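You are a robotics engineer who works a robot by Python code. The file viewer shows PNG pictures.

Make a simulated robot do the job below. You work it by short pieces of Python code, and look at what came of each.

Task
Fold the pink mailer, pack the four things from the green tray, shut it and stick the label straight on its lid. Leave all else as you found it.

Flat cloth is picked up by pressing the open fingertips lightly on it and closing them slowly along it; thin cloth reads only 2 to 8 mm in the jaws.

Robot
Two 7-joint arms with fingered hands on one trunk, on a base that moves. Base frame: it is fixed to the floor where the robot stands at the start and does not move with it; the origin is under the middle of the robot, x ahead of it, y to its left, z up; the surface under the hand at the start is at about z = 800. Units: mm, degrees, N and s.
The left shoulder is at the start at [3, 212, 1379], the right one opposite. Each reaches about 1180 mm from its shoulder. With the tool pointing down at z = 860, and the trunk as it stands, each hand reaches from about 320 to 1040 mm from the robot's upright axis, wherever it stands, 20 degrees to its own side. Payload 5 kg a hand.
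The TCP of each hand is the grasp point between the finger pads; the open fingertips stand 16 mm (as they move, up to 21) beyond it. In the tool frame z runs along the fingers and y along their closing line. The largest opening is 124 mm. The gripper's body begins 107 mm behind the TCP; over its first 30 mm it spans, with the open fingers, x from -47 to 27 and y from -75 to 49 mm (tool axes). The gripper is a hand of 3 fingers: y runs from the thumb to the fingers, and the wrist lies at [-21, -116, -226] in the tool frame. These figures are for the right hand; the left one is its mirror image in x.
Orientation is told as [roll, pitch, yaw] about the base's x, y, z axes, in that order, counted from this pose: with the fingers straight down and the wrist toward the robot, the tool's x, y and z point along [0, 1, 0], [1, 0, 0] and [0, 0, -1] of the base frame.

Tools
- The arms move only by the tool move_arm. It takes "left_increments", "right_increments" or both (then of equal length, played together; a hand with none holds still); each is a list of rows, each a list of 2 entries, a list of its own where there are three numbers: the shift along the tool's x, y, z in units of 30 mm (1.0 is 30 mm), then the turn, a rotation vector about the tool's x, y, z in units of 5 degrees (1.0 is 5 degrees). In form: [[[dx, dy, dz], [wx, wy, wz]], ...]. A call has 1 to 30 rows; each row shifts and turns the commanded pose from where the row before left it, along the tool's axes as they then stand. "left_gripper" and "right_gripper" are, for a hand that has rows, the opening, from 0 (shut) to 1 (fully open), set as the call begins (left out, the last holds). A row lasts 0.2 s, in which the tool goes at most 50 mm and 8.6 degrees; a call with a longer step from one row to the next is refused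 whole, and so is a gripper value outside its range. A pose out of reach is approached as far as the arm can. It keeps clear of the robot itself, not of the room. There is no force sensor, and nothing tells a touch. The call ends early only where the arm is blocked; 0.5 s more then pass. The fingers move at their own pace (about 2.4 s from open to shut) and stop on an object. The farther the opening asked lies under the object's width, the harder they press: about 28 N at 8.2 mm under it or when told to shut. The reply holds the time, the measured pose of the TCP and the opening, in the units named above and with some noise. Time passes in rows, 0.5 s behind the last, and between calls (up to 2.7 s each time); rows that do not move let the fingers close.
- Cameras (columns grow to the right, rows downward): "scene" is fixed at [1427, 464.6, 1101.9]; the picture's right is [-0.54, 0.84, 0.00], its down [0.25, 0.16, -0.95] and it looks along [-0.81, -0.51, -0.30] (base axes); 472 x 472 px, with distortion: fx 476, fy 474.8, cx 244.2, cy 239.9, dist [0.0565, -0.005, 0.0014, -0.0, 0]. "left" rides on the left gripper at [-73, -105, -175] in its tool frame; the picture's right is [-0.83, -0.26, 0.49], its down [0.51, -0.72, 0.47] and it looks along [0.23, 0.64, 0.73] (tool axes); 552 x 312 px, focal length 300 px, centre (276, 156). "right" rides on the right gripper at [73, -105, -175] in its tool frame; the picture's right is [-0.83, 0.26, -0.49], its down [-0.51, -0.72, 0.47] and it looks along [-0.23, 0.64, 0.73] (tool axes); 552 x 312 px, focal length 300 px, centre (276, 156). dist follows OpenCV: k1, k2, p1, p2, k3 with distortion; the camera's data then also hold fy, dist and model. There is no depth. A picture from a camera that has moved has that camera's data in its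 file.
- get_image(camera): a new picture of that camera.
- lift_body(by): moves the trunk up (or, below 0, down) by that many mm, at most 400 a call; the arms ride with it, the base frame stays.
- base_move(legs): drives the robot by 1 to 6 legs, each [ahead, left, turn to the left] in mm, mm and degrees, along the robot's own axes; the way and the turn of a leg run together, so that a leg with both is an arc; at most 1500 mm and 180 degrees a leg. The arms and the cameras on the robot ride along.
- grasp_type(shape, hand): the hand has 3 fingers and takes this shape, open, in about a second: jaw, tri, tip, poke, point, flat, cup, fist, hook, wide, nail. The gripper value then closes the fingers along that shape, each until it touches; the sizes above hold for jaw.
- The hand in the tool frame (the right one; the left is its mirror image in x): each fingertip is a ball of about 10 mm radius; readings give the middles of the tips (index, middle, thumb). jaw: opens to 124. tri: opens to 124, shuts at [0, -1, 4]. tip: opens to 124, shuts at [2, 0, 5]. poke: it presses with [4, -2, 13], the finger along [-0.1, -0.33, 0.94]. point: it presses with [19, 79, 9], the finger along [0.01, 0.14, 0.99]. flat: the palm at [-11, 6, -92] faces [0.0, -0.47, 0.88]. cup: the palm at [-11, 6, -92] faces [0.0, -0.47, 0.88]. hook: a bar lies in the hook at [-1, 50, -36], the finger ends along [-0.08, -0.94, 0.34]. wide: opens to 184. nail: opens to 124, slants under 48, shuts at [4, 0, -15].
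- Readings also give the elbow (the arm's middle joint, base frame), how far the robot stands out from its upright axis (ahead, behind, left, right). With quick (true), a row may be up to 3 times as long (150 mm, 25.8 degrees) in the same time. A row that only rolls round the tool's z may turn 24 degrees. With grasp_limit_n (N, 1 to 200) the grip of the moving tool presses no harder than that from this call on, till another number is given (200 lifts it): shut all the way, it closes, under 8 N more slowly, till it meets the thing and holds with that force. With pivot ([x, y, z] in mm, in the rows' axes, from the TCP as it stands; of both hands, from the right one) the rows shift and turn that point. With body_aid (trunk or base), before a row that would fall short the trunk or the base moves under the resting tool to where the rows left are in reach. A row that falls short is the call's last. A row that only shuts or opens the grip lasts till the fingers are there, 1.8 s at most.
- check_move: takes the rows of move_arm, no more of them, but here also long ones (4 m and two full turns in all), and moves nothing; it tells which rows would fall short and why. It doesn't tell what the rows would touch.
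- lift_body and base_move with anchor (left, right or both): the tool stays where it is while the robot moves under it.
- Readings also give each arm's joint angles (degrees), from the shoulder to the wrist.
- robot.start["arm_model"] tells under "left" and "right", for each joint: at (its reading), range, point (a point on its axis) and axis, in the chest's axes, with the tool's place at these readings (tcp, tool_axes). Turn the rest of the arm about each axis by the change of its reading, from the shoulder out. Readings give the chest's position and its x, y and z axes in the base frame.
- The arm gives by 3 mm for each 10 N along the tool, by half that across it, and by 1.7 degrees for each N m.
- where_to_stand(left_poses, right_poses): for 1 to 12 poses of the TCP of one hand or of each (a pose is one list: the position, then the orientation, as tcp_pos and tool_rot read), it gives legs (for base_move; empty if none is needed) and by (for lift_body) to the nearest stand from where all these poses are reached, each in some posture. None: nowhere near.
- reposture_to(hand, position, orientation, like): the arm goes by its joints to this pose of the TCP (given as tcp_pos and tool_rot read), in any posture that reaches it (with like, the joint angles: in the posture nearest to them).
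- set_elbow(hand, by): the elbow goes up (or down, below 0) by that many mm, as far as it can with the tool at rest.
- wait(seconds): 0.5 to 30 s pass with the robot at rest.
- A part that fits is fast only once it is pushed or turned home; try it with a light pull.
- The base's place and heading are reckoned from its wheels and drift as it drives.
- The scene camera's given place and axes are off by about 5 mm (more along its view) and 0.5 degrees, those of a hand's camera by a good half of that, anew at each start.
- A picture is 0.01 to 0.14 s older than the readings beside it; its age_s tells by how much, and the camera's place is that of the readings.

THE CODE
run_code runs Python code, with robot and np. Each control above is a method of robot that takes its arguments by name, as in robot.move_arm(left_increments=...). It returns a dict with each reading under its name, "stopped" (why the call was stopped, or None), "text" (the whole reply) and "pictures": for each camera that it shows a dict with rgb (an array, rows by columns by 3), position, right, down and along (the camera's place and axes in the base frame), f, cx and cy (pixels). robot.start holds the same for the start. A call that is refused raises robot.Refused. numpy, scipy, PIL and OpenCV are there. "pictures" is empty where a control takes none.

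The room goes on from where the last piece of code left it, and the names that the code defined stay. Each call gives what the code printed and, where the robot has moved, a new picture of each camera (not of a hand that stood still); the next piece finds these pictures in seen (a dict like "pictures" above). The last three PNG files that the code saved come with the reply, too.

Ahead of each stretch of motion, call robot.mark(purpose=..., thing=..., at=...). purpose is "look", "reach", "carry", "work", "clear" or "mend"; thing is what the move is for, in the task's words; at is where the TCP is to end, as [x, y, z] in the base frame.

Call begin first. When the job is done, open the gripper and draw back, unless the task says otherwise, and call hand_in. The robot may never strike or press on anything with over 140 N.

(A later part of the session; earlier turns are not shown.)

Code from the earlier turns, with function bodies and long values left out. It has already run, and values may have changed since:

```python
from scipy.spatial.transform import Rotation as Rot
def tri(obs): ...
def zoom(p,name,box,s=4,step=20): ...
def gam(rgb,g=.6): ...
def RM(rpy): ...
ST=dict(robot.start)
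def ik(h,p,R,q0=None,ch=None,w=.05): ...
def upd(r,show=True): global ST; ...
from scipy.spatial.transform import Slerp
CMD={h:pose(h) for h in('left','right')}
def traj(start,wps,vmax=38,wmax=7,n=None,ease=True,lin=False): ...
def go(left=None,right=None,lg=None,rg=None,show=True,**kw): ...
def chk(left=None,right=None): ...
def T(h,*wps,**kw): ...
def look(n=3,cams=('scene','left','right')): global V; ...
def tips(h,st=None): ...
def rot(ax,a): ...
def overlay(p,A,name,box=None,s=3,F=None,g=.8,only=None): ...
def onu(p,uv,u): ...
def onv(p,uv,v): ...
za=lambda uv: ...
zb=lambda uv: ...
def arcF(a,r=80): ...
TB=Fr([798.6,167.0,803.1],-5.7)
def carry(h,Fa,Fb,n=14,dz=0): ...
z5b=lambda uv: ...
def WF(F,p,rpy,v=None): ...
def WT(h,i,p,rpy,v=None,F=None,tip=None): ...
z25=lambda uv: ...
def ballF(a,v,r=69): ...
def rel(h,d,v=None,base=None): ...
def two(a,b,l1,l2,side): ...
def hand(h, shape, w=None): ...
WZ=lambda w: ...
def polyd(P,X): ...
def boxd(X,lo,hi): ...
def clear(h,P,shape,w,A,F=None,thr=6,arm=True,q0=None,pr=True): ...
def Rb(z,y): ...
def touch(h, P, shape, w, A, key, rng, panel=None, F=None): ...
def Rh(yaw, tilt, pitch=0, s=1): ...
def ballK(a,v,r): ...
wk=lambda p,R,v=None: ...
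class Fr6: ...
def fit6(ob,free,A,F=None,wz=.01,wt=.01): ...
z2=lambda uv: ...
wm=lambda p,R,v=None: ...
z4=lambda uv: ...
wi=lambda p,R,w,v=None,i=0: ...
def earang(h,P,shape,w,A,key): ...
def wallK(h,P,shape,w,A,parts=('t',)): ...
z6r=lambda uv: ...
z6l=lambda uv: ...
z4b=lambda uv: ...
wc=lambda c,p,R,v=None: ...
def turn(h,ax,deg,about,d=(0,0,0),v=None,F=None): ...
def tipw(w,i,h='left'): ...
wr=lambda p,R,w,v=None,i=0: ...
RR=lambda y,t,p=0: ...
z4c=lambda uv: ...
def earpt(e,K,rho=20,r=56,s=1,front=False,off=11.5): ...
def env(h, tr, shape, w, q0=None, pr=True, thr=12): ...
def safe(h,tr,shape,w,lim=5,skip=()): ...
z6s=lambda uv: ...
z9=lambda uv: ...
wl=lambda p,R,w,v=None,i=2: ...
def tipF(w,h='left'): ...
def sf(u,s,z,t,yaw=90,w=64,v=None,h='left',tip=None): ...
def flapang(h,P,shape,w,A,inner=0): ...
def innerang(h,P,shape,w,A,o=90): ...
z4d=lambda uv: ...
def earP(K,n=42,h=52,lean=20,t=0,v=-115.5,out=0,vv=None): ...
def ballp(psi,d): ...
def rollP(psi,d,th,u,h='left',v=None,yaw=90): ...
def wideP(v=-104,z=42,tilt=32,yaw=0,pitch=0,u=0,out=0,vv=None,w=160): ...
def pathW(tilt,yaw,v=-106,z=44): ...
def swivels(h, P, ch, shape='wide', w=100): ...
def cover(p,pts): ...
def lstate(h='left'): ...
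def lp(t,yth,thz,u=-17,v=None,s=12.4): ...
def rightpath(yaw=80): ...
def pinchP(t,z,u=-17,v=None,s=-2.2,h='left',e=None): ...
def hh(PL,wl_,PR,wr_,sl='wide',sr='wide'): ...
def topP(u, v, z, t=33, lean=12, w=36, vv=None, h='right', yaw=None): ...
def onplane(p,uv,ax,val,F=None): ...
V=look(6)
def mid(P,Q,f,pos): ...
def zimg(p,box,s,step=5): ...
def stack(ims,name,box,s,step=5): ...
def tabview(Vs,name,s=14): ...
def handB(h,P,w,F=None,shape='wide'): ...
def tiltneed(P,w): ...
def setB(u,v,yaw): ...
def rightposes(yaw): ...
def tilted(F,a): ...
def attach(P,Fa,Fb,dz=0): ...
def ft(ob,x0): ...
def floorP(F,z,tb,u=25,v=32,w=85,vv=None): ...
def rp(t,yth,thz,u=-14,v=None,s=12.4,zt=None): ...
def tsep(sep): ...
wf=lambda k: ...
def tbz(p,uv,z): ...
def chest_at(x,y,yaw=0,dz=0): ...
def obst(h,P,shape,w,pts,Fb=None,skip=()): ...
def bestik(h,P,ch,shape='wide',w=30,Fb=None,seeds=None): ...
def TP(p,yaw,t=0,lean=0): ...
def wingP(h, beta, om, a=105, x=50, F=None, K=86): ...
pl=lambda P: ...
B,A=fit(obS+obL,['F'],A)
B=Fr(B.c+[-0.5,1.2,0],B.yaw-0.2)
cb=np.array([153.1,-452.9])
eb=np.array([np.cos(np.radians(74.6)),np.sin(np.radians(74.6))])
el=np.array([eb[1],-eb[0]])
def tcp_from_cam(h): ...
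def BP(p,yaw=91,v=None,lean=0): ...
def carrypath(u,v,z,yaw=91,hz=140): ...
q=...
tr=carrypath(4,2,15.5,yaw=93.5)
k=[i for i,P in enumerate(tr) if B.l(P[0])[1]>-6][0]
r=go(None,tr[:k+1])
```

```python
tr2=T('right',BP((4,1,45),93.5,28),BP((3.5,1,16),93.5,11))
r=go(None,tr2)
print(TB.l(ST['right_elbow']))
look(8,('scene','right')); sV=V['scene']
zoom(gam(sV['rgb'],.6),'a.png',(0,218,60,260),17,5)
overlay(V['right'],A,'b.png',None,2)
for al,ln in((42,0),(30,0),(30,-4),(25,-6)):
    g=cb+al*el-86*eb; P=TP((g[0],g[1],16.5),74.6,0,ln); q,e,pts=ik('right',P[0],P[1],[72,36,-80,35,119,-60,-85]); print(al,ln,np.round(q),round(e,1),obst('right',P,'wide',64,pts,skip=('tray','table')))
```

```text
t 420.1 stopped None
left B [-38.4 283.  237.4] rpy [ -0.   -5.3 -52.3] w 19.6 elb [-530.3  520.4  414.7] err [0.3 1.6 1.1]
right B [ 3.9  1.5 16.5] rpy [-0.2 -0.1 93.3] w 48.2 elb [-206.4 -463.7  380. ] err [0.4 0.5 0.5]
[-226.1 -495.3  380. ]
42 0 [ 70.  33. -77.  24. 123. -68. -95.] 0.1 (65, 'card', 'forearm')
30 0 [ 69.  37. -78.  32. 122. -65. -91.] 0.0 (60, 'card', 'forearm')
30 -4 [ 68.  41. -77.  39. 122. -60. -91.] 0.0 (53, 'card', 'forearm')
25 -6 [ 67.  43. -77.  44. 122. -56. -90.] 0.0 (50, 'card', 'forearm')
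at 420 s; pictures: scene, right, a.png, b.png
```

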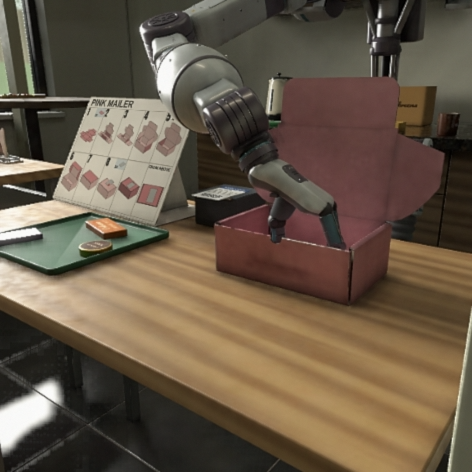

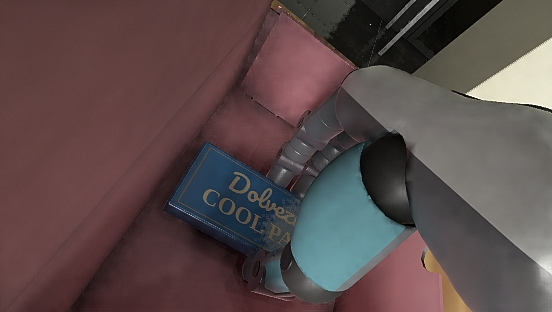

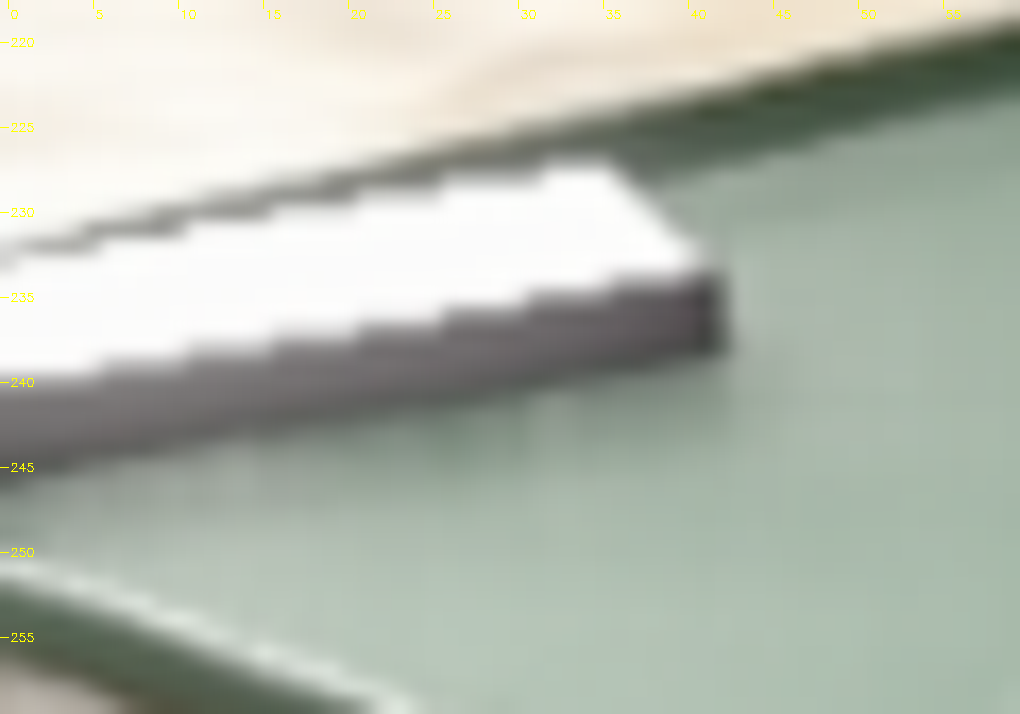

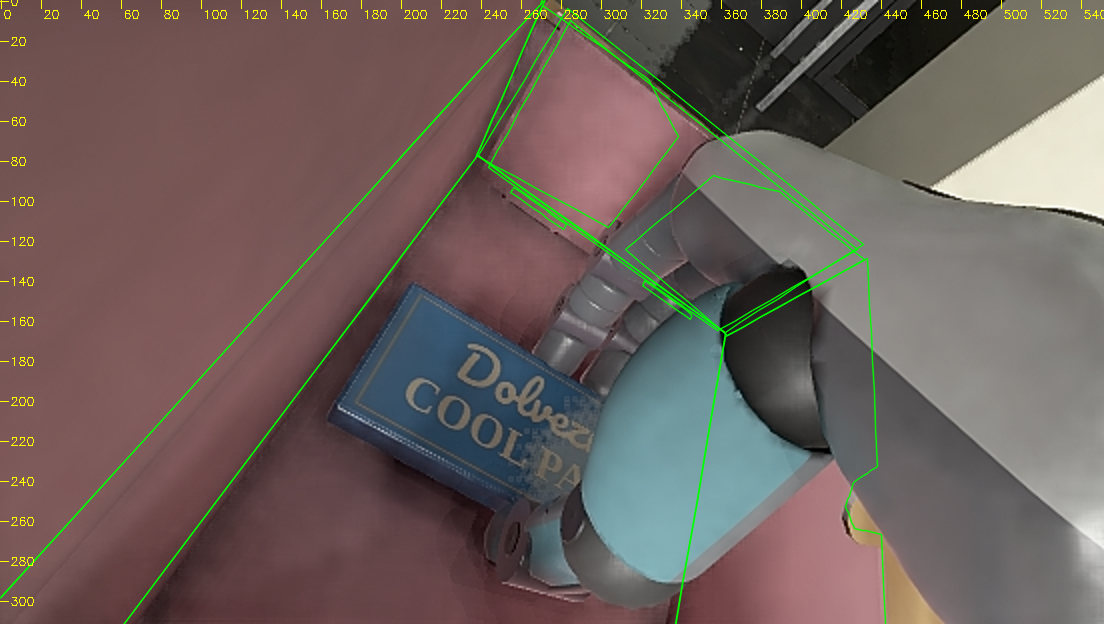

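```python
def topick(Ph,hz=128):
    p=B.l(CMD['right'][0]); R=CMD['right'][1]; Rm=Slerp([0,1],Rot.from_matrix([R,Ph[1]])); pe=B.l(Ph[0])
    return T('right',(B.w(p+[0,0,25]),R,16),(B.w([p[0]+8,p[1]-5,hz-18]),R,None),(B.w([p[0]+22,p[1]-60,hz]),Rm(.1).as_matrix(),None),(B.w([(p[0]+pe[0])/2,(p[1]+pe[1])/2,hz+4]),Rm(.55).as_matrix(),None),Ph+(40,))
g=cb+36*el-100*eb
Ph=TP((g[0],g[1],105),74.6)
tr=topick(Ph)
q=None
for k,P in enumerate(tr): q=clear('right',P,'wide',68,A,thr=6,q0=q,pr=k<9)
safe('right',tr,'wide',68); chk(None,tr)
robot.mark(purpose='reach',thing='white box on the green tray',at=list(map(float,Ph[0])))
r=go(None,[CMD['right']]*3+tr,rg=70/184)
print(TB.l(ST['right_elbow']),ST['right_joint angles'])
look(4,('scene','right')); Q2=dict(V)
zoom(gam(V['right']['rgb'],1.0),'a.png',(100,110,400,312),3.5,10)
```

```text
base:t3 5 | wR:cam 5    q [72, 21, -93, 76, 97, -45, -47] e 0.0 elbTB [-221, -496, 383]
    q [73, 22, -93, 78, 97, -45, -46] e 0.0 elbTB [-218, -500, 393]
    q [75, 23, -92, 80, 97, -47, -44] e 0.0 elbTB [-213, -508, 411]
    q [77, 24, -91, 82, 98, -49, -42] e 0.0 elbTB [-208, -516, 430]
    q [78, 27, -91, 84, 99, -49, -42] e 0.0 elbTB [-211, -538, 439]
    q [78, 30, -90, 85, 100, -50, -43] e 0.0 elbTB [-220, -567, 443]
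    q [78, 33, -90, 85, 101, -50, -45] e 0.0 elbTB [-229, -589, 446]
    q [78, 36, -89, 85, 102, -51, -47] e 0.0 elbTB [-238, -609, 448]
    q [78, 38, -88, 84, 104, -51, -49] e 0.0 elbTB [-247, -628, 450]
right {} q [74, 44, -78, 43, 120, -67, -83]
every row is in reach
right fingertips at the last pose, as now bent (base frame): [[908.0, -371.0, 902.0], [930.0, -379.0, 902.0], [889.0, -439.0, 903.0]]
t 426.2 stopped None
left B [-37.9 283.2 237.4] rpy [ -0.   -5.3 -52.3] w 19.6 elb [-533.3  519.6  415. ] err [0.8 1.8 1.1]
right B [ 175.  -548.3  104.3] rpy [-0.4 -0.4 71.6] w 69.5 elb [-268.5 -640.7  439.3] err [-1.9 -0.1 -0.7]
[-278.5 -675.4  439.3] [73.3, 45.0, -77.3, 44.4, 119.7, -66.4, -83.2]
at 426 s; pictures: scene, right, a.png
```

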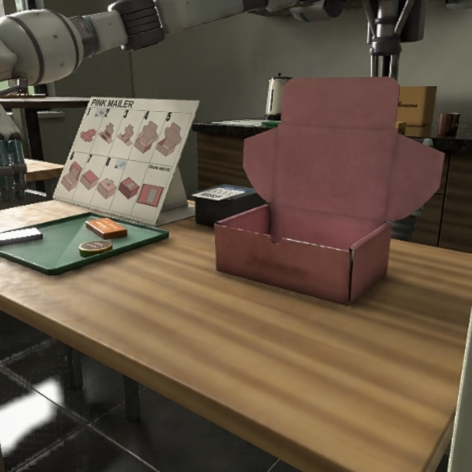

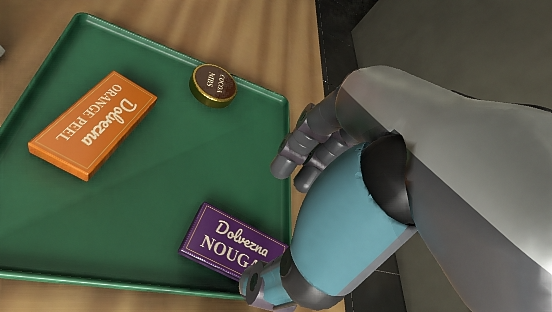

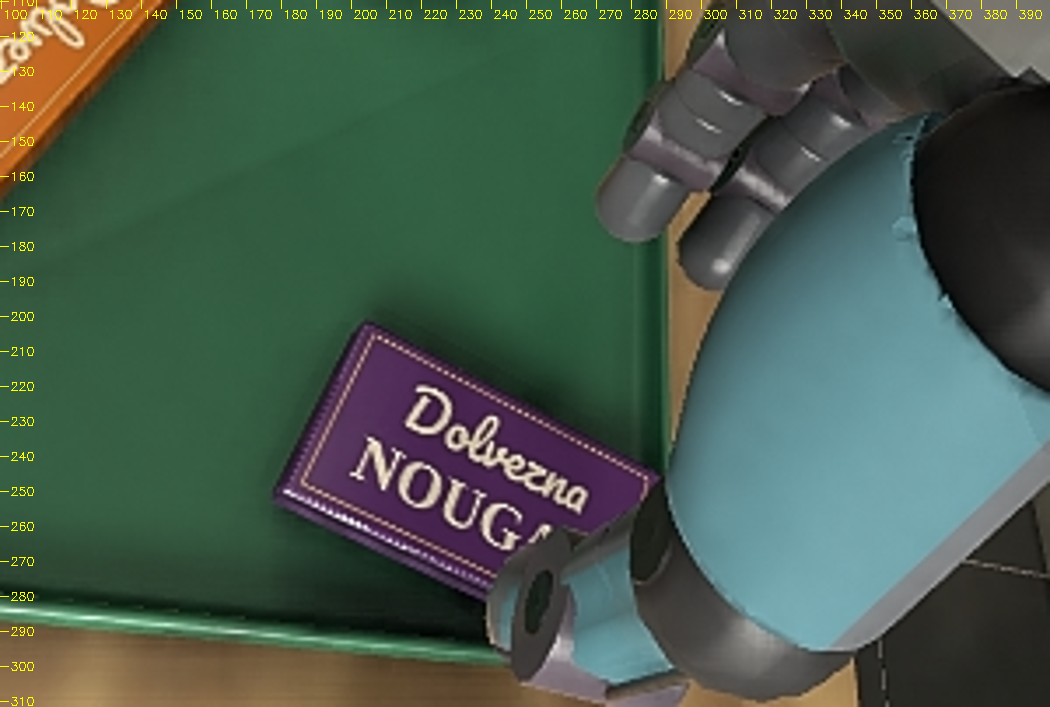

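```python
rV=V['right']; sV=V['scene']
for n,a,b in[('rear-left',(41.7,233.3),(204,201)),('rear-right',(35,227),(178.7,249))]:
    X,res=tri([(sV,a),(rV,b)]); print(n,np.round(TB.l(X),1),np.round(res,1))
for h in(12.5,14):
    X=np.array([tbz(rV,uv,h)[:2] for uv in[(204,201),(178.7,249),(288.5,245),(238,278)]]); print(h,np.round(X,1).tolist(),np.linalg.norm(X[0]-X[1]),np.linalg.norm(X[0]-X[2]),np.degrees(np.arctan2(*(X[2]-X[0])[::-1])),np.degrees(np.arctan2(*(X[3]-X[1])[::-1])))
zoom(gam(rV['rgb'],.7),'a.png',(150,235,260,312),9,5)
for uv in[(100,279),(100,283),(100,287),(235,293),(235,297),(235,300)]: print(uv,[np.round(tbz(rV,uv,z)[:2],1) for z in(2,10)])
X,res=tri([(sV,(90,211.7)),(rV,(0,270))])
X,res=tri([(sV,(50,268.5)),(rV,(286,98))]); print('tray corner',TB.l(X),res)
X,res=tri([(sV,(167,229.5)),(rV,(79,13))]); print('tray corner',TB.l(X),res)
```

```text
rear-left [ 127.6 -519.4   11.6] [0. 0.]
rear-right [ 113.5 -568.6   12.5] [0.1 0.3]
12.5 [[127.4, -519.9], [113.3, -568.5], [223.4, -545.0], [170.3, -584.5]] 50.666215646954086 99.2136795055914 -14.658333412830155 -15.688839292907954
14 [[127.0, -520.6], [113.0, -568.9], [222.4, -545.5], [169.7, -584.9]] 50.379957381260574 98.65313367706035 -14.658333412830114 -15.688839292907884
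(100, 279) [array([  62.3, -597.6]), array([  62.2, -598.9])]
(100, 283) [array([  63.2, -600.4]), array([  63.1, -601.6])]
(100, 287) [array([  64.1, -603.1]), array([  63.9, -604.2])]
(235, 293) [array([ 173.1, -595.3]), array([ 169.9, -596.7])]
(235, 297) [array([ 173.5, -598.6]), array([ 170.2, -599.9])]
(235, 300) [array([ 173.8, -601.1]), array([ 170.5, -602.3])]
tray corner [ 219.6 -332.5    9.8] [0.5857073924066543, 0.6194807111230046]
tray corner [ -42.7 -342.4   11.8] [0.5309612827812757, 1.3075525516374218]
at 426 s; pictures: a.png
```

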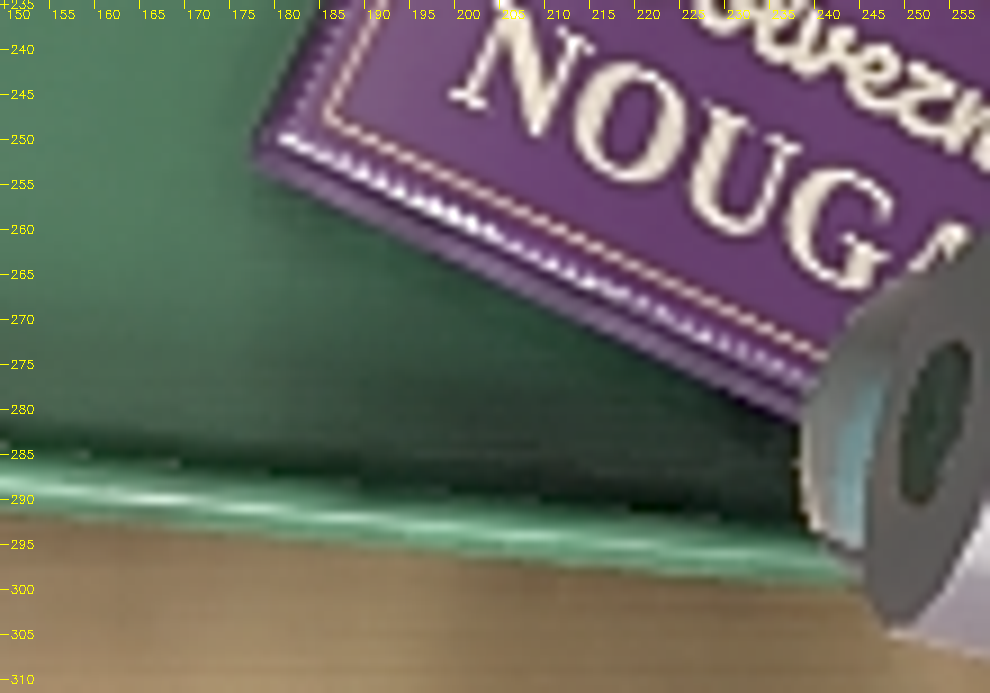

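```python
e2=np.array([np.cos(np.radians(74.8)),np.sin(np.radians(74.8))]); l2=np.array([e2[1],-e2[0]])
th=np.array([113.3,-568.5])+15*l2-13*e2; g=th+42*e2-np.array([-1.2,0])
Pg=TP((g[0],g[1],16.3),74.8); print(g)
tr=T('right',TP((g[0],g[1],48),74.8)+(28,),Pg+(10,))
env('right',tr,'wide',61)
robot.mark(purpose='reach',thing='nougat bar on the green tray',at=list(map(float,Pg[0])))
r=go(None,tr,rg=61/184)
print(np.round(TB.l(tips('right')),1),th)
look(3,('right',))
zoom(gam(V['right']['rgb'],.8),'a.png',(160,130,360,312),5,10)
```

```text
[ 136.6 -544.4]
right {'tray': (-11, 't3', 6)} q [67, 42, -77, 42, 121, -62, -87]
t 427.8 stopped None
left B [-38.3 283.2 237.5] rpy [  0.   -5.3 -52.4] w 19.6 elb [-531.7  516.6  416.9] err [0.4 1.8 1.2]
right B [ 152.2 -532.7   16.6] rpy [-0.4 -0.1 71.5] w 60.9 elb [-277.6 -625.   400.3] err [-0.9 -0.1  0.3]
[[ 137.9 -504.4   10.6]
 [ 160.3 -510.5   12.1]
 [ 124.6 -583.3   13.9]] [ 124.4 -585. ]
at 428 s; pictures: scene, right, a.png
```

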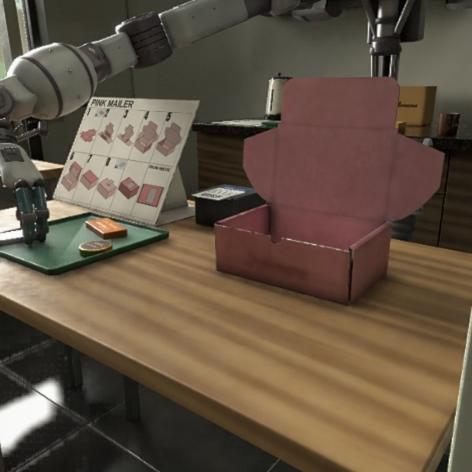

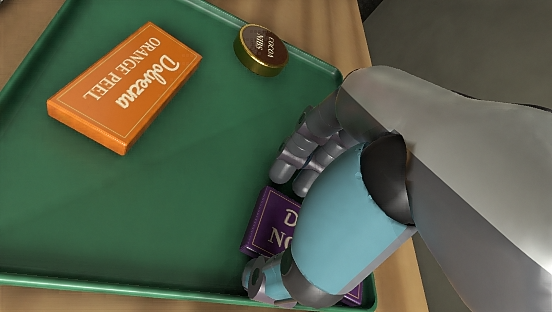

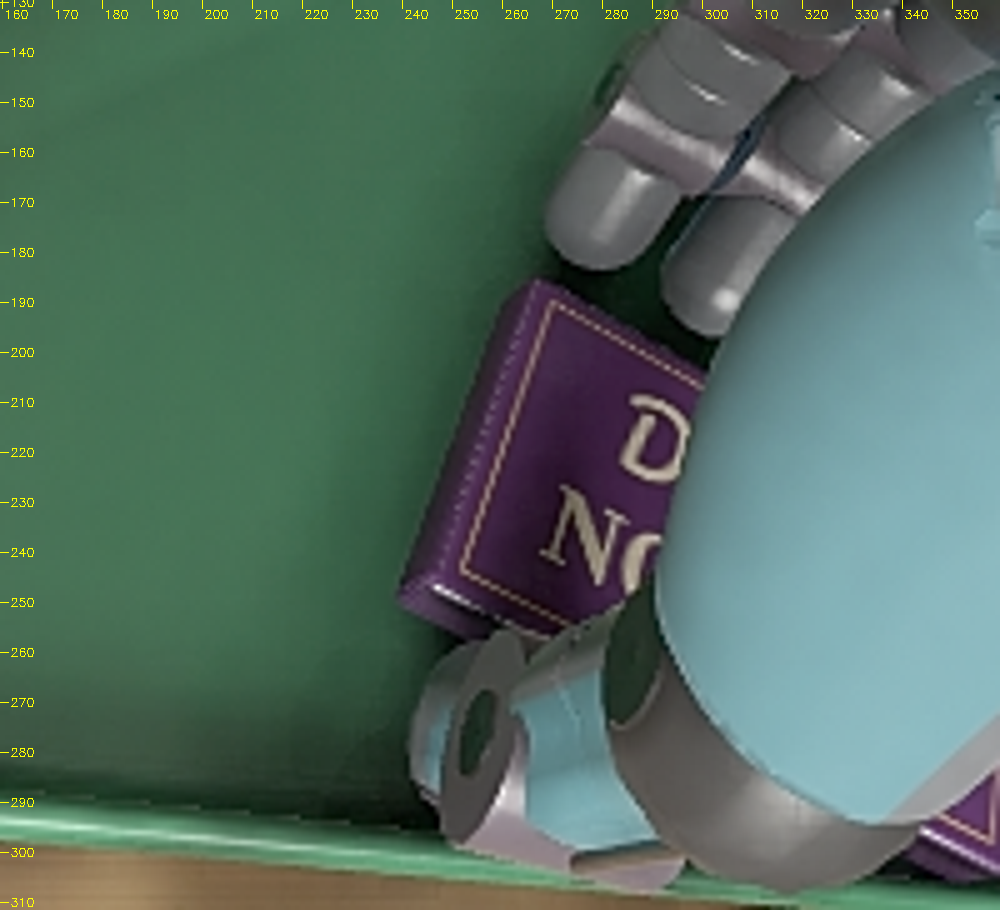

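```python
P=TP((g[0],g[1],15.3),74.8,1.2)
r=go(None,[P]*4,rg=0.0,grasp_limit_n=18,show=False)
print(ST['right_grip_width'],np.round(TB.l(tips('right')),1))
look(2,('right',)); Qa=V['right']
robot.mark(purpose='carry',thing='nougat bar into the pink mailer',at=list(map(float,B.w((-27,-12,29)))))
r=go(None,T('right',TP((g[0]-2,g[1]+4,50),74.8,0.5)+(10,)))
print(ST['right_fingertips'])
look(3,('right','scene'))
stack([gam(Qa['rgb'],.8),gam(V['right']['rgb'],.8)],'a.png',(220,150,380,312),3.3,20)
zoom(gam(V['scene']['rgb'],.7),'b.png',(0,170,100,270),8,10)
```

```text
47.9 [[ 135.8 -514.5   14.1]
 [ 159.7 -518.8   12.6]
 [ 125.3 -582.8   12.2]]
t 431.1 stopped None
left B [-37.8 283.1 237.7] rpy [  0.   -5.3 -52.4] w 19.6 elb [-529.9  515.7  416.5] err [0.9 1.7 1.4]
right B [ 151.2 -529.9   50.4] rpy [-0.1 -0.7 71.4] w 44.0 elb [-285.4 -647.1  420.7] err [-0.2 -1.5  0.4]
[[9.3, 30.1, 5.4], [-15.4, 29.5, 4.5], [0.8, -37.3, 3.0]]
at 431 s; pictures: scene, right, a.png, b.png
```

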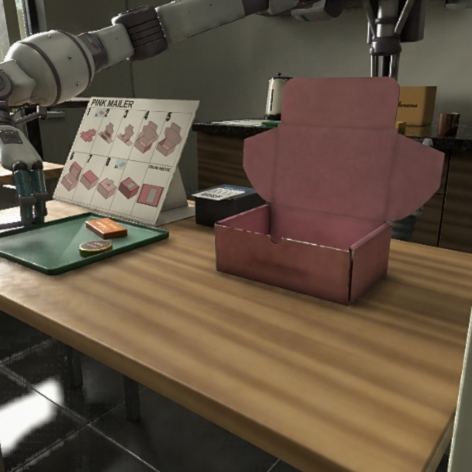

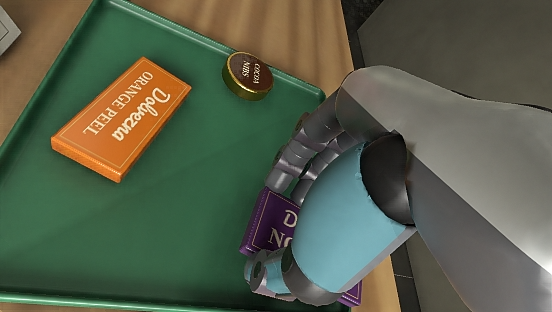

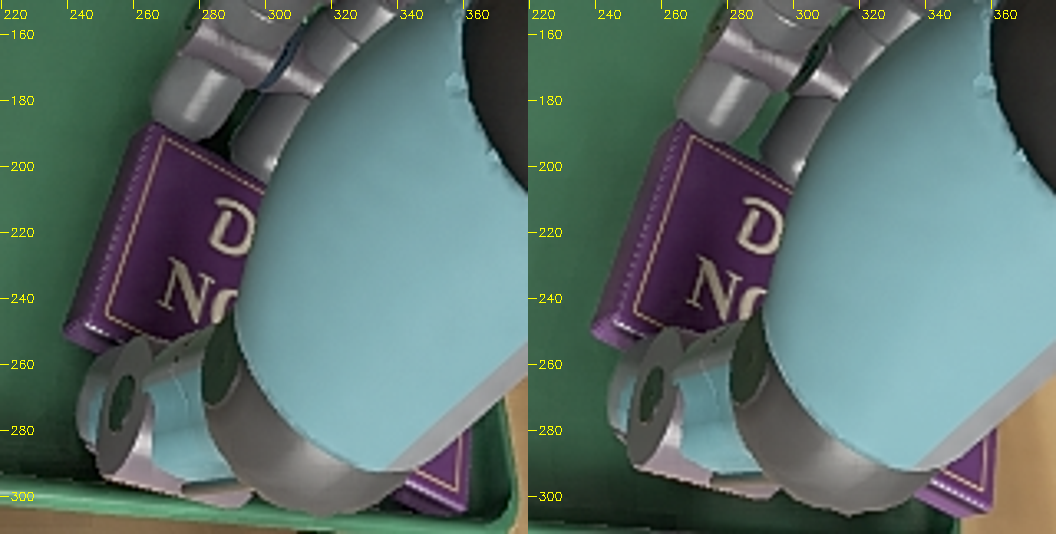

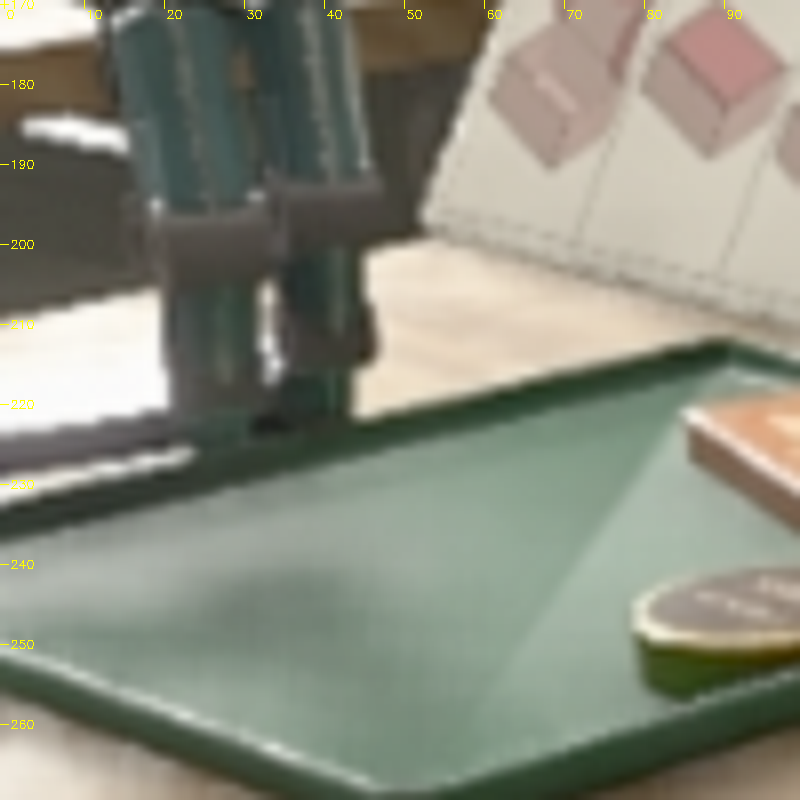

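```python
def carry2(u,v,z,yaw,hz=140,first=None):
    p=TB.l(CMD['right'][0]); R=CMD['right'][1]; Pe=BP((u+6,v-4,hz-12),yaw,30)
    Rm=Slerp([0,1],Rot.from_matrix([R,Pe[1]]))
    w=[(TB.w(p+[0,0,first]),R,16)] if first else []
    return T('right',*w,(TB.w([p[0]-10,p[1]+30,112]),Rm(.08).as_matrix(),30),(B.w((50,-230,hz+8)),Rm(.55).as_matrix(),34),(B.w((u+20,v-48,hz+3)),Rm(.95).as_matrix(),34),Pe,BP((u,v,z+28),yaw,26),BP((u,v,z),yaw,10))
tr=carry2(-28,-9,28.5,112)
q=None
for k,P in enumerate(tr): q=clear('right',P,'wide',60,A,thr=10,q0=q,pr=k>len(tr)-9)
safe('right',tr,'wide',60,lim=15,skip=('table',)); chk(None,tr); print(len(tr))
```

```text
q [78, 26, -88, 84, 106, -60, -60] e 0.0 elbTB [-209, -527, 435]
    q [77, 24, -89, 83, 105, -59, -60] e 0.0 elbTB [-207, -514, 427]
    q [75, 23, -90, 82, 104, -58, -62] e 0.0 elbTB [-211, -509, 414]
    q [74, 22, -90, 80, 104, -57, -63] e 0.0 elbTB [-215, -503, 400]
    q [72, 22, -90, 78, 104, -56, -65] e 0.0 elbTB [-218, -499, 390]
    q [72, 21, -91, 77, 104, -56, -66] e 0.0 elbTB [-220, -496, 384]
    q [71, 21, -91, 76, 104, -56, -66] e 0.0 elbTB [-221, -493, 380]
K:i1 10    q [71, 21, -91, 76, 104, -55, -66] e 0.0 elbTB [-221, -493, 379]
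right {'tray': (37, 't3', 0)} q [71, 21, -91, 76, 104, -55, -66]
every row is in reach
right fingertips at the last pose, as now bent (base frame): [[705.0, 168.0, 826.0], [728.0, 177.0, 826.0], [735.0, 108.0, 828.0]]
25
at 431 s; pictures: scene
```

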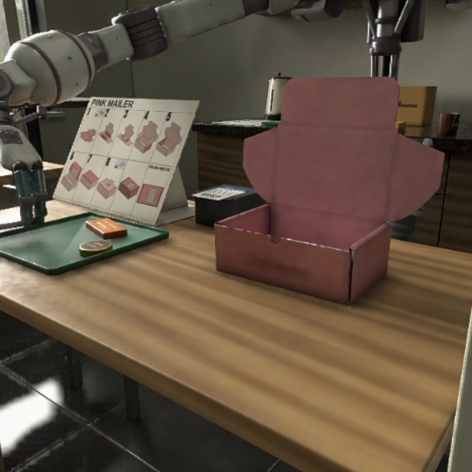

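```python
r=go(None,tr)
print(ST['right_fingertips'],TB.l(ST['right_elbow']))
look(3,('right','left'))
overlay(V['right'],A,'a.png',(100,60,460,312),2.9)
zoom(gam(V['left']['rgb'],.7),'b.png',(290,0,460,190),5.4,10)
```

```text
t 436.6 stopped None
left B [-38.8 282.7 237.2] rpy [ -0.   -5.2 -52.4] w 19.6 elb [-530.1  518.   413.5] err [-0.1  1.3  0.9]
right B [-27.3  -8.3  29.8] rpy [ -0.5  -0.3 111.7] w 44.4 elb [-202.5 -464.7  380.6] err [0.7 0.7 1.3]
[[9.3, 29.0, 5.4], [-14.7, 30.3, 4.7], [0.8, -37.3, 3.0]] [-222.2 -496.1  380.6]
at 437 s; pictures: scene, right, a.png, b.png
```

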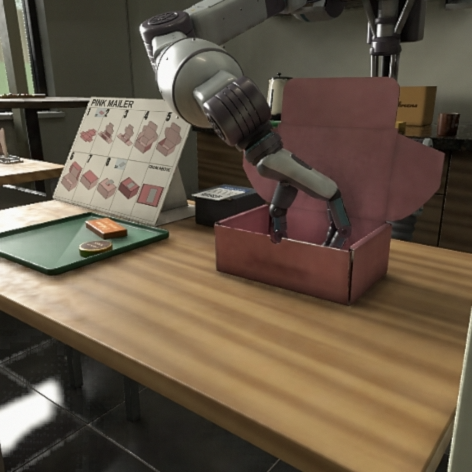

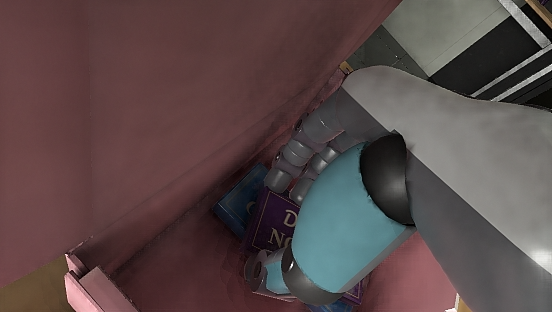

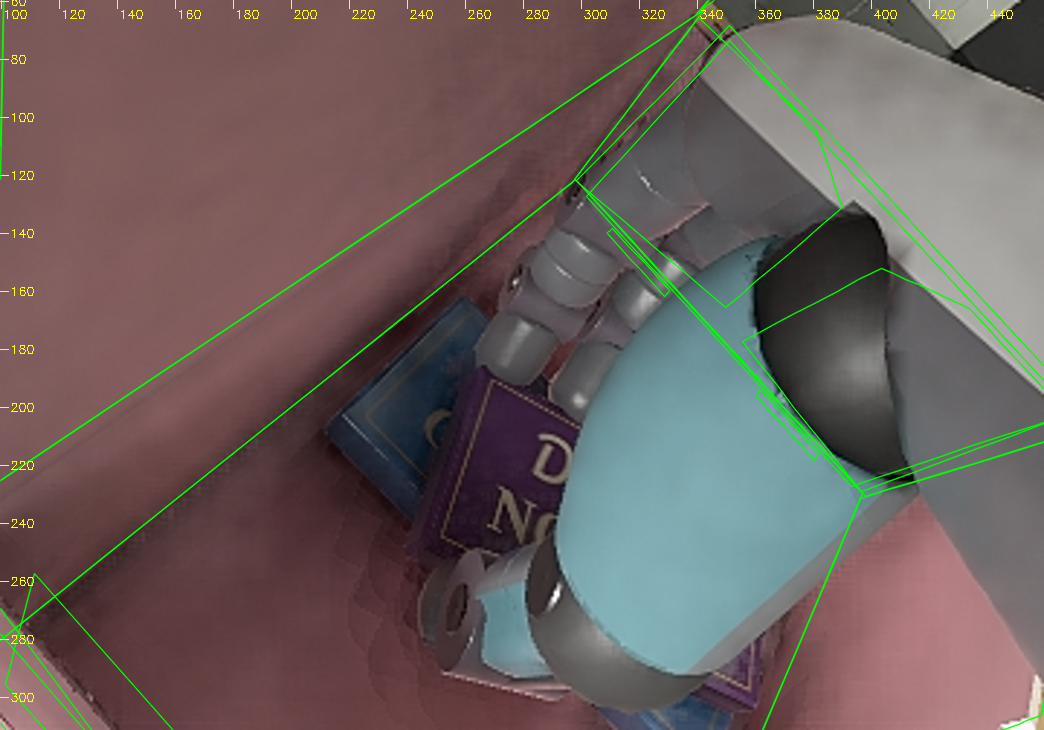

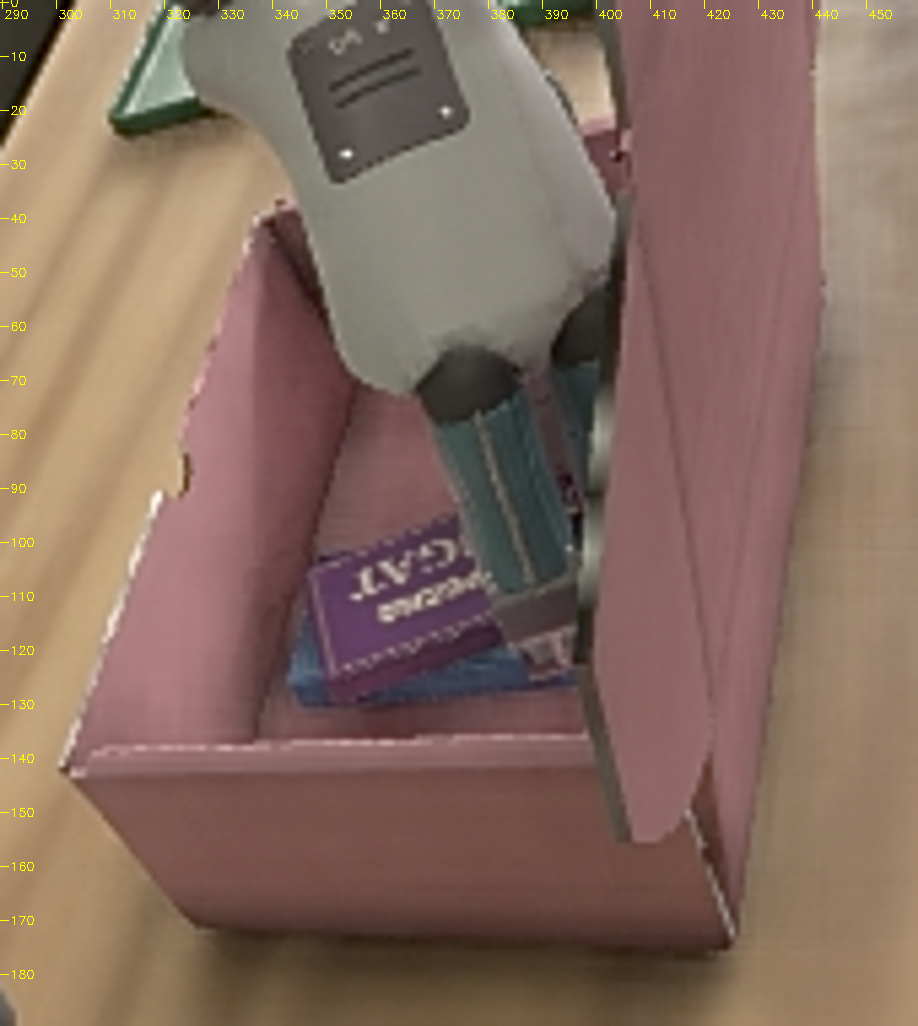

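```python
r2=Q2['right']
X=np.array([tbz(r2,uv,14.3)[:2] for uv in[(112.5,71),(158,97),(88.5,173),(28.5,143)]]); print(np.round(X,1),X.mean(0),np.linalg.norm(X-np.roll(X,-1,0),axis=1))
co=X.mean(0); d=(X[0]+X[1]-X[2]-X[3]); yo=np.degrees(np.arctan2(d[1],d[0])); print(yo)
eo=d/np.linalg.norm(d); lo_=np.array([eo[1],-eo[0]])
g=co-2*lo_+0.8*eo+[1,0]
Pg=TP((g[0],g[1],15.5),yo,0.6)
p=B.l(CMD['right'][0]); R=CMD['right'][1]; Rm=Slerp([0,1],Rot.from_matrix([R,Pg[1]]))
trA=T('right',(B.w(p+[0,0,22]),R,14),(B.w([p[0]+14,p[1]-3,112]),Rm(.1).as_matrix(),30))
trB=traj(trA[-1],[(B.w([p[0]+45,p[1]-70,130]),Rm(.3).as_matrix(),None),(B.w([45,-260,132]),Rm(.75).as_matrix(),None),TP((g[0]+2,g[1]+6,100),yo,0.6)+(40,),TP((g[0],g[1],48),yo,0.6)+(28,),Pg+(11,)])
q=None
for k,P in enumerate(trA+trB): q=clear('right',P,'wide',62 if k<len(trA) else 122,A,thr=8,q0=q,pr=k<12 or k>len(trA+trB)-3)
env('right',trA+trB,'wide',122); chk(None,trA+trB)
```

```text
[[  10.7 -406.5]
 [  58.7 -418. ]
 [  28.  -521.4]
 [ -18.6 -508.9]] [  19.7 -463.7] [ 49.4 107.8  48.2 106.6]
73.76292615675128
    q [72, 21, -91, 76, 104, -55, -66] e 0.0 elbTB [-221, -493, 384]
    q [72, 21, -91, 77, 104, -56, -65] e 0.0 elbTB [-218, -497, 392]
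    q [74, 22, -91, 79, 104, -56, -63] e 0.0 elbTB [-216, -503, 402]
    q [76, 23, -90, 81, 104, -56, -59] e 0.0 elbTB [-212, -510, 417]
    q [77, 24, -90, 82, 105, -56, -58] e 0.0 elbTB [-209, -513, 426]
    q [77, 25, -90, 82, 105, -56, -57] e 0.0 elbTB [-211, -526, 430]
    q [78, 28, -89, 83, 105, -55, -55] e 0.0 elbTB [-217, -552, 438]
    q [78, 32, -89, 84, 105, -54, -54] e 0.0 elbTB [-226, -578, 442]
    q [77, 35, -89, 86, 105, -53, -53] e 0.0 elbTB [-237, -605, 446]
    q [77, 39, -88, 87, 105, -52, -51] e 0.0 elbTB [-250, -630, 449]
    q [77, 42, -88, 88, 105, -51, -51] e 0.0 elbTB [-264, -655, 453]
    q [77, 46, -88, 88, 105, -50, -50] e 0.0 elbTB [-279, -678, 457]
table:i3 8,m3 8,t3 4 | tray:i3 -9,m3 -9,t3 -11    q [65, 56, -85, 78, 115, -44, -67] e 0.0 elbTB [-359, -749, 427]
table:i3 6,m3 6,t3 3 | tray:i3 -10,m3 -10,t3 -11    q [65, 56, -85, 78, 115, -44, -67] e 0.0 elbTB [-359, -749, 426]
right {'card': (35, 'forearm', 22), 'tray': (-11, 't3', 22)} q [65, 56, -85, 78, 115, -44, -67]
every row is in reach
right fingertips at the last pose, as now bent (base frame): [[774.0, -265.0, 813.0], [797.0, -273.0, 813.0], [758.0, -329.0, 815.0]]
at 437 s; pictures: scene
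```

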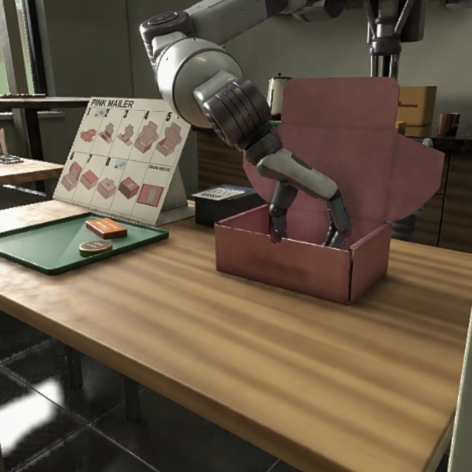

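```python
robot.mark(purpose='reach',thing='orange bar on the green tray',at=list(map(float,Pg[0])))
r=go(None,[CMD['right']]*3+trA,rg=62/184,show=False)
r=go(None,trB,rg=120/184)
print(np.round(TB.l(tips('right')),1),TB.l(ST['right_elbow']))
look(3,('right','left'))
zoom(gam(V['right']['rgb'],.8),'a.png',(160,100,400,312),4,10)
zoom(gam(V['left']['rgb'],.7),'b.png',(290,0,460,190),5.4,10)
```

```text
t 444.2 stopped None
left B [-39.7 283.7 237. ] rpy [  0.1  -5.4 -52.4] w 19.6 elb [-532.3  517.2  415.5] err [-1.   2.4  0.7]
right B [  40.7 -442.9   14.9] rpy [-0.2 -1.  70.8] w 116.8 elb [-352.3 -712.7  423. ] err [ 0.5  1.3 -0.6]
[[  30.4 -395.    11.2]
 [  53.4 -397.8   11. ]
 [   0.3 -529.4   10. ]] [-358.3 -751.9  423. ]
at 444 s; pictures: scene, right, a.png, b.png
```

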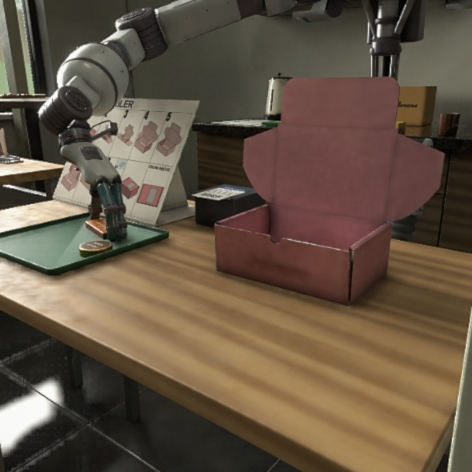

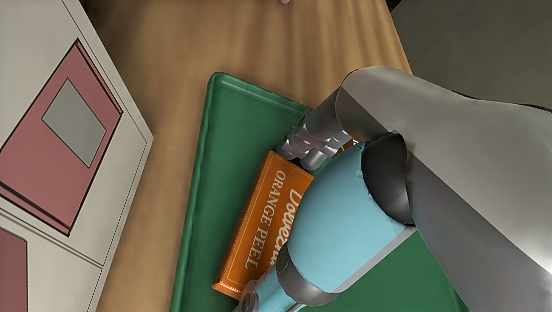

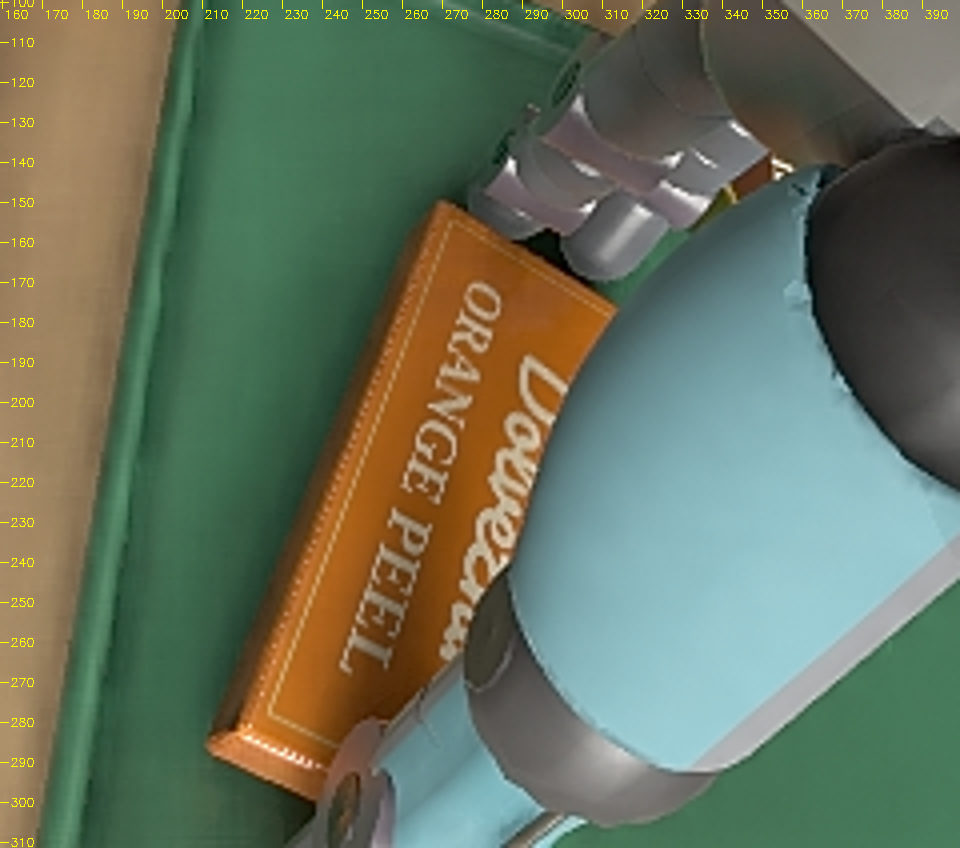

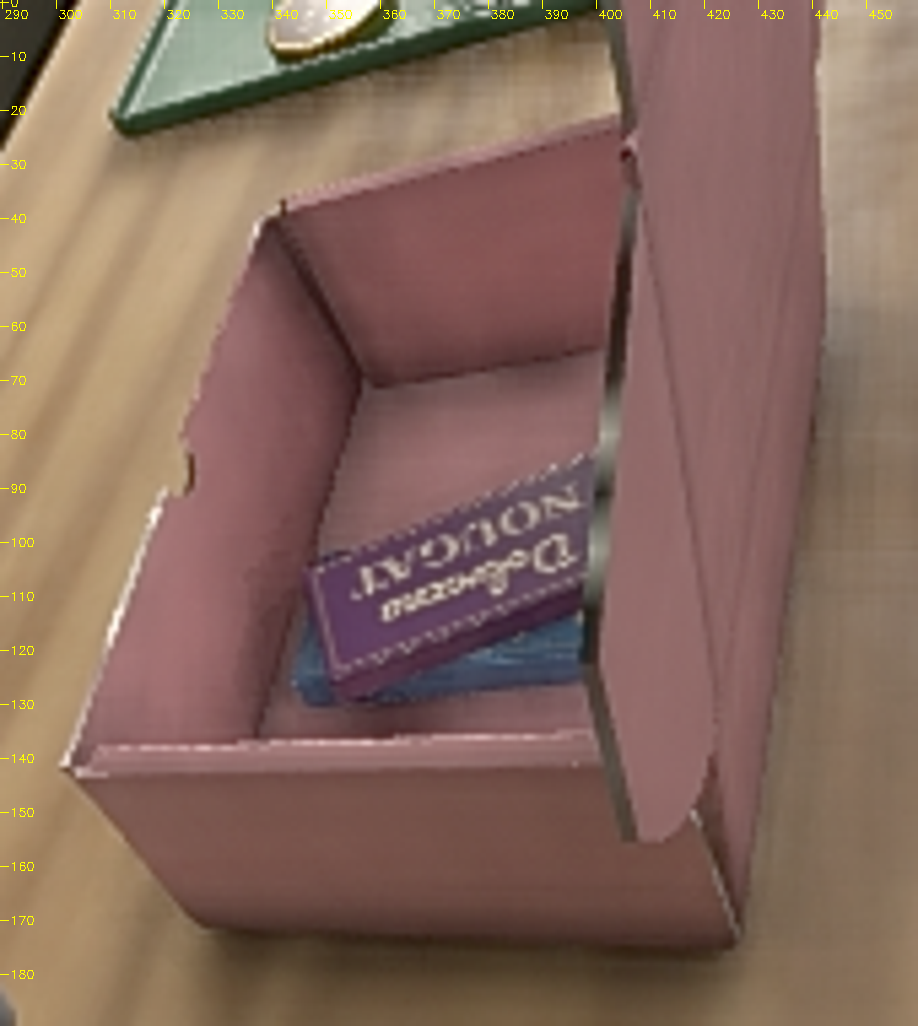

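```python
look(10,('right',)); Qcard=V['right']
r=go(None,[CMD['right']]*3,rg=0.0,grasp_limit_n=15,show=False)
print(ST['right_grip_width'],ST['right_fingertips'])
tr=carry2(5,0,37.5,95,first=30)
q=None
for k,P in enumerate(tr): q=clear('right',P,'wide',118,A,thr=8,q0=q,pr=k>len(tr)-4)
safe('right',tr,'wide',110,lim=15,skip=('table','tray'))
assert 98<ST['right_grip_width']<110
robot.mark(purpose='carry',thing='orange bar into the pink mailer',at=list(map(float,tr[-1][0])))
r=go(None,tr)
print(ST['right_fingertips'])
look(3,('right','left'))
zoom(gam(V['left']['rgb'],.7),'b.png',(290,0,460,190),5.4,10)
zoom(gam(Qcard['rgb'],.9),'a.png',(0,20,170,260),4.2,10)
```

```text
107.4 [[8.2, 64.5, 4.6], [-14.3, 63.9, 4.8], [-0.3, -63.0, 3.6]]
    q [73, 22, -92, 78, 98, -47, -47] e 0.0 elbTB [-216, -501, 395]
    q [73, 22, -92, 77, 98, -46, -48] e 0.0 elbTB [-217, -499, 391]
    q [73, 22, -92, 77, 98, -46, -48] e 0.0 elbTB [-218, -499, 390]
right {'tray': (-8, 't3', 0), 'card': (39, 'forearm', 0)} q [73, 22, -92, 77, 98, -46, -48]
t 450.5 stopped None
left B [-38.5 281.6 236.5] rpy [ -0.   -5.3 -52.3] w 19.6 elb [-531.4  518.5  413.3] err [0.3 0.2 0.2]
right B [ 5.5  1.1 41.6] rpy [-0.4 -0.4 95. ] w 107.3 elb [-200.9 -467.8  389.5] err [0.5 1.1 4.1]
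[[7.6, 64.0, 6.5], [-15.0, 62.6, 5.0], [1.4, -61.8, 4.1]]
at 451 s; pictures: scene, right, b.png, a.png
```

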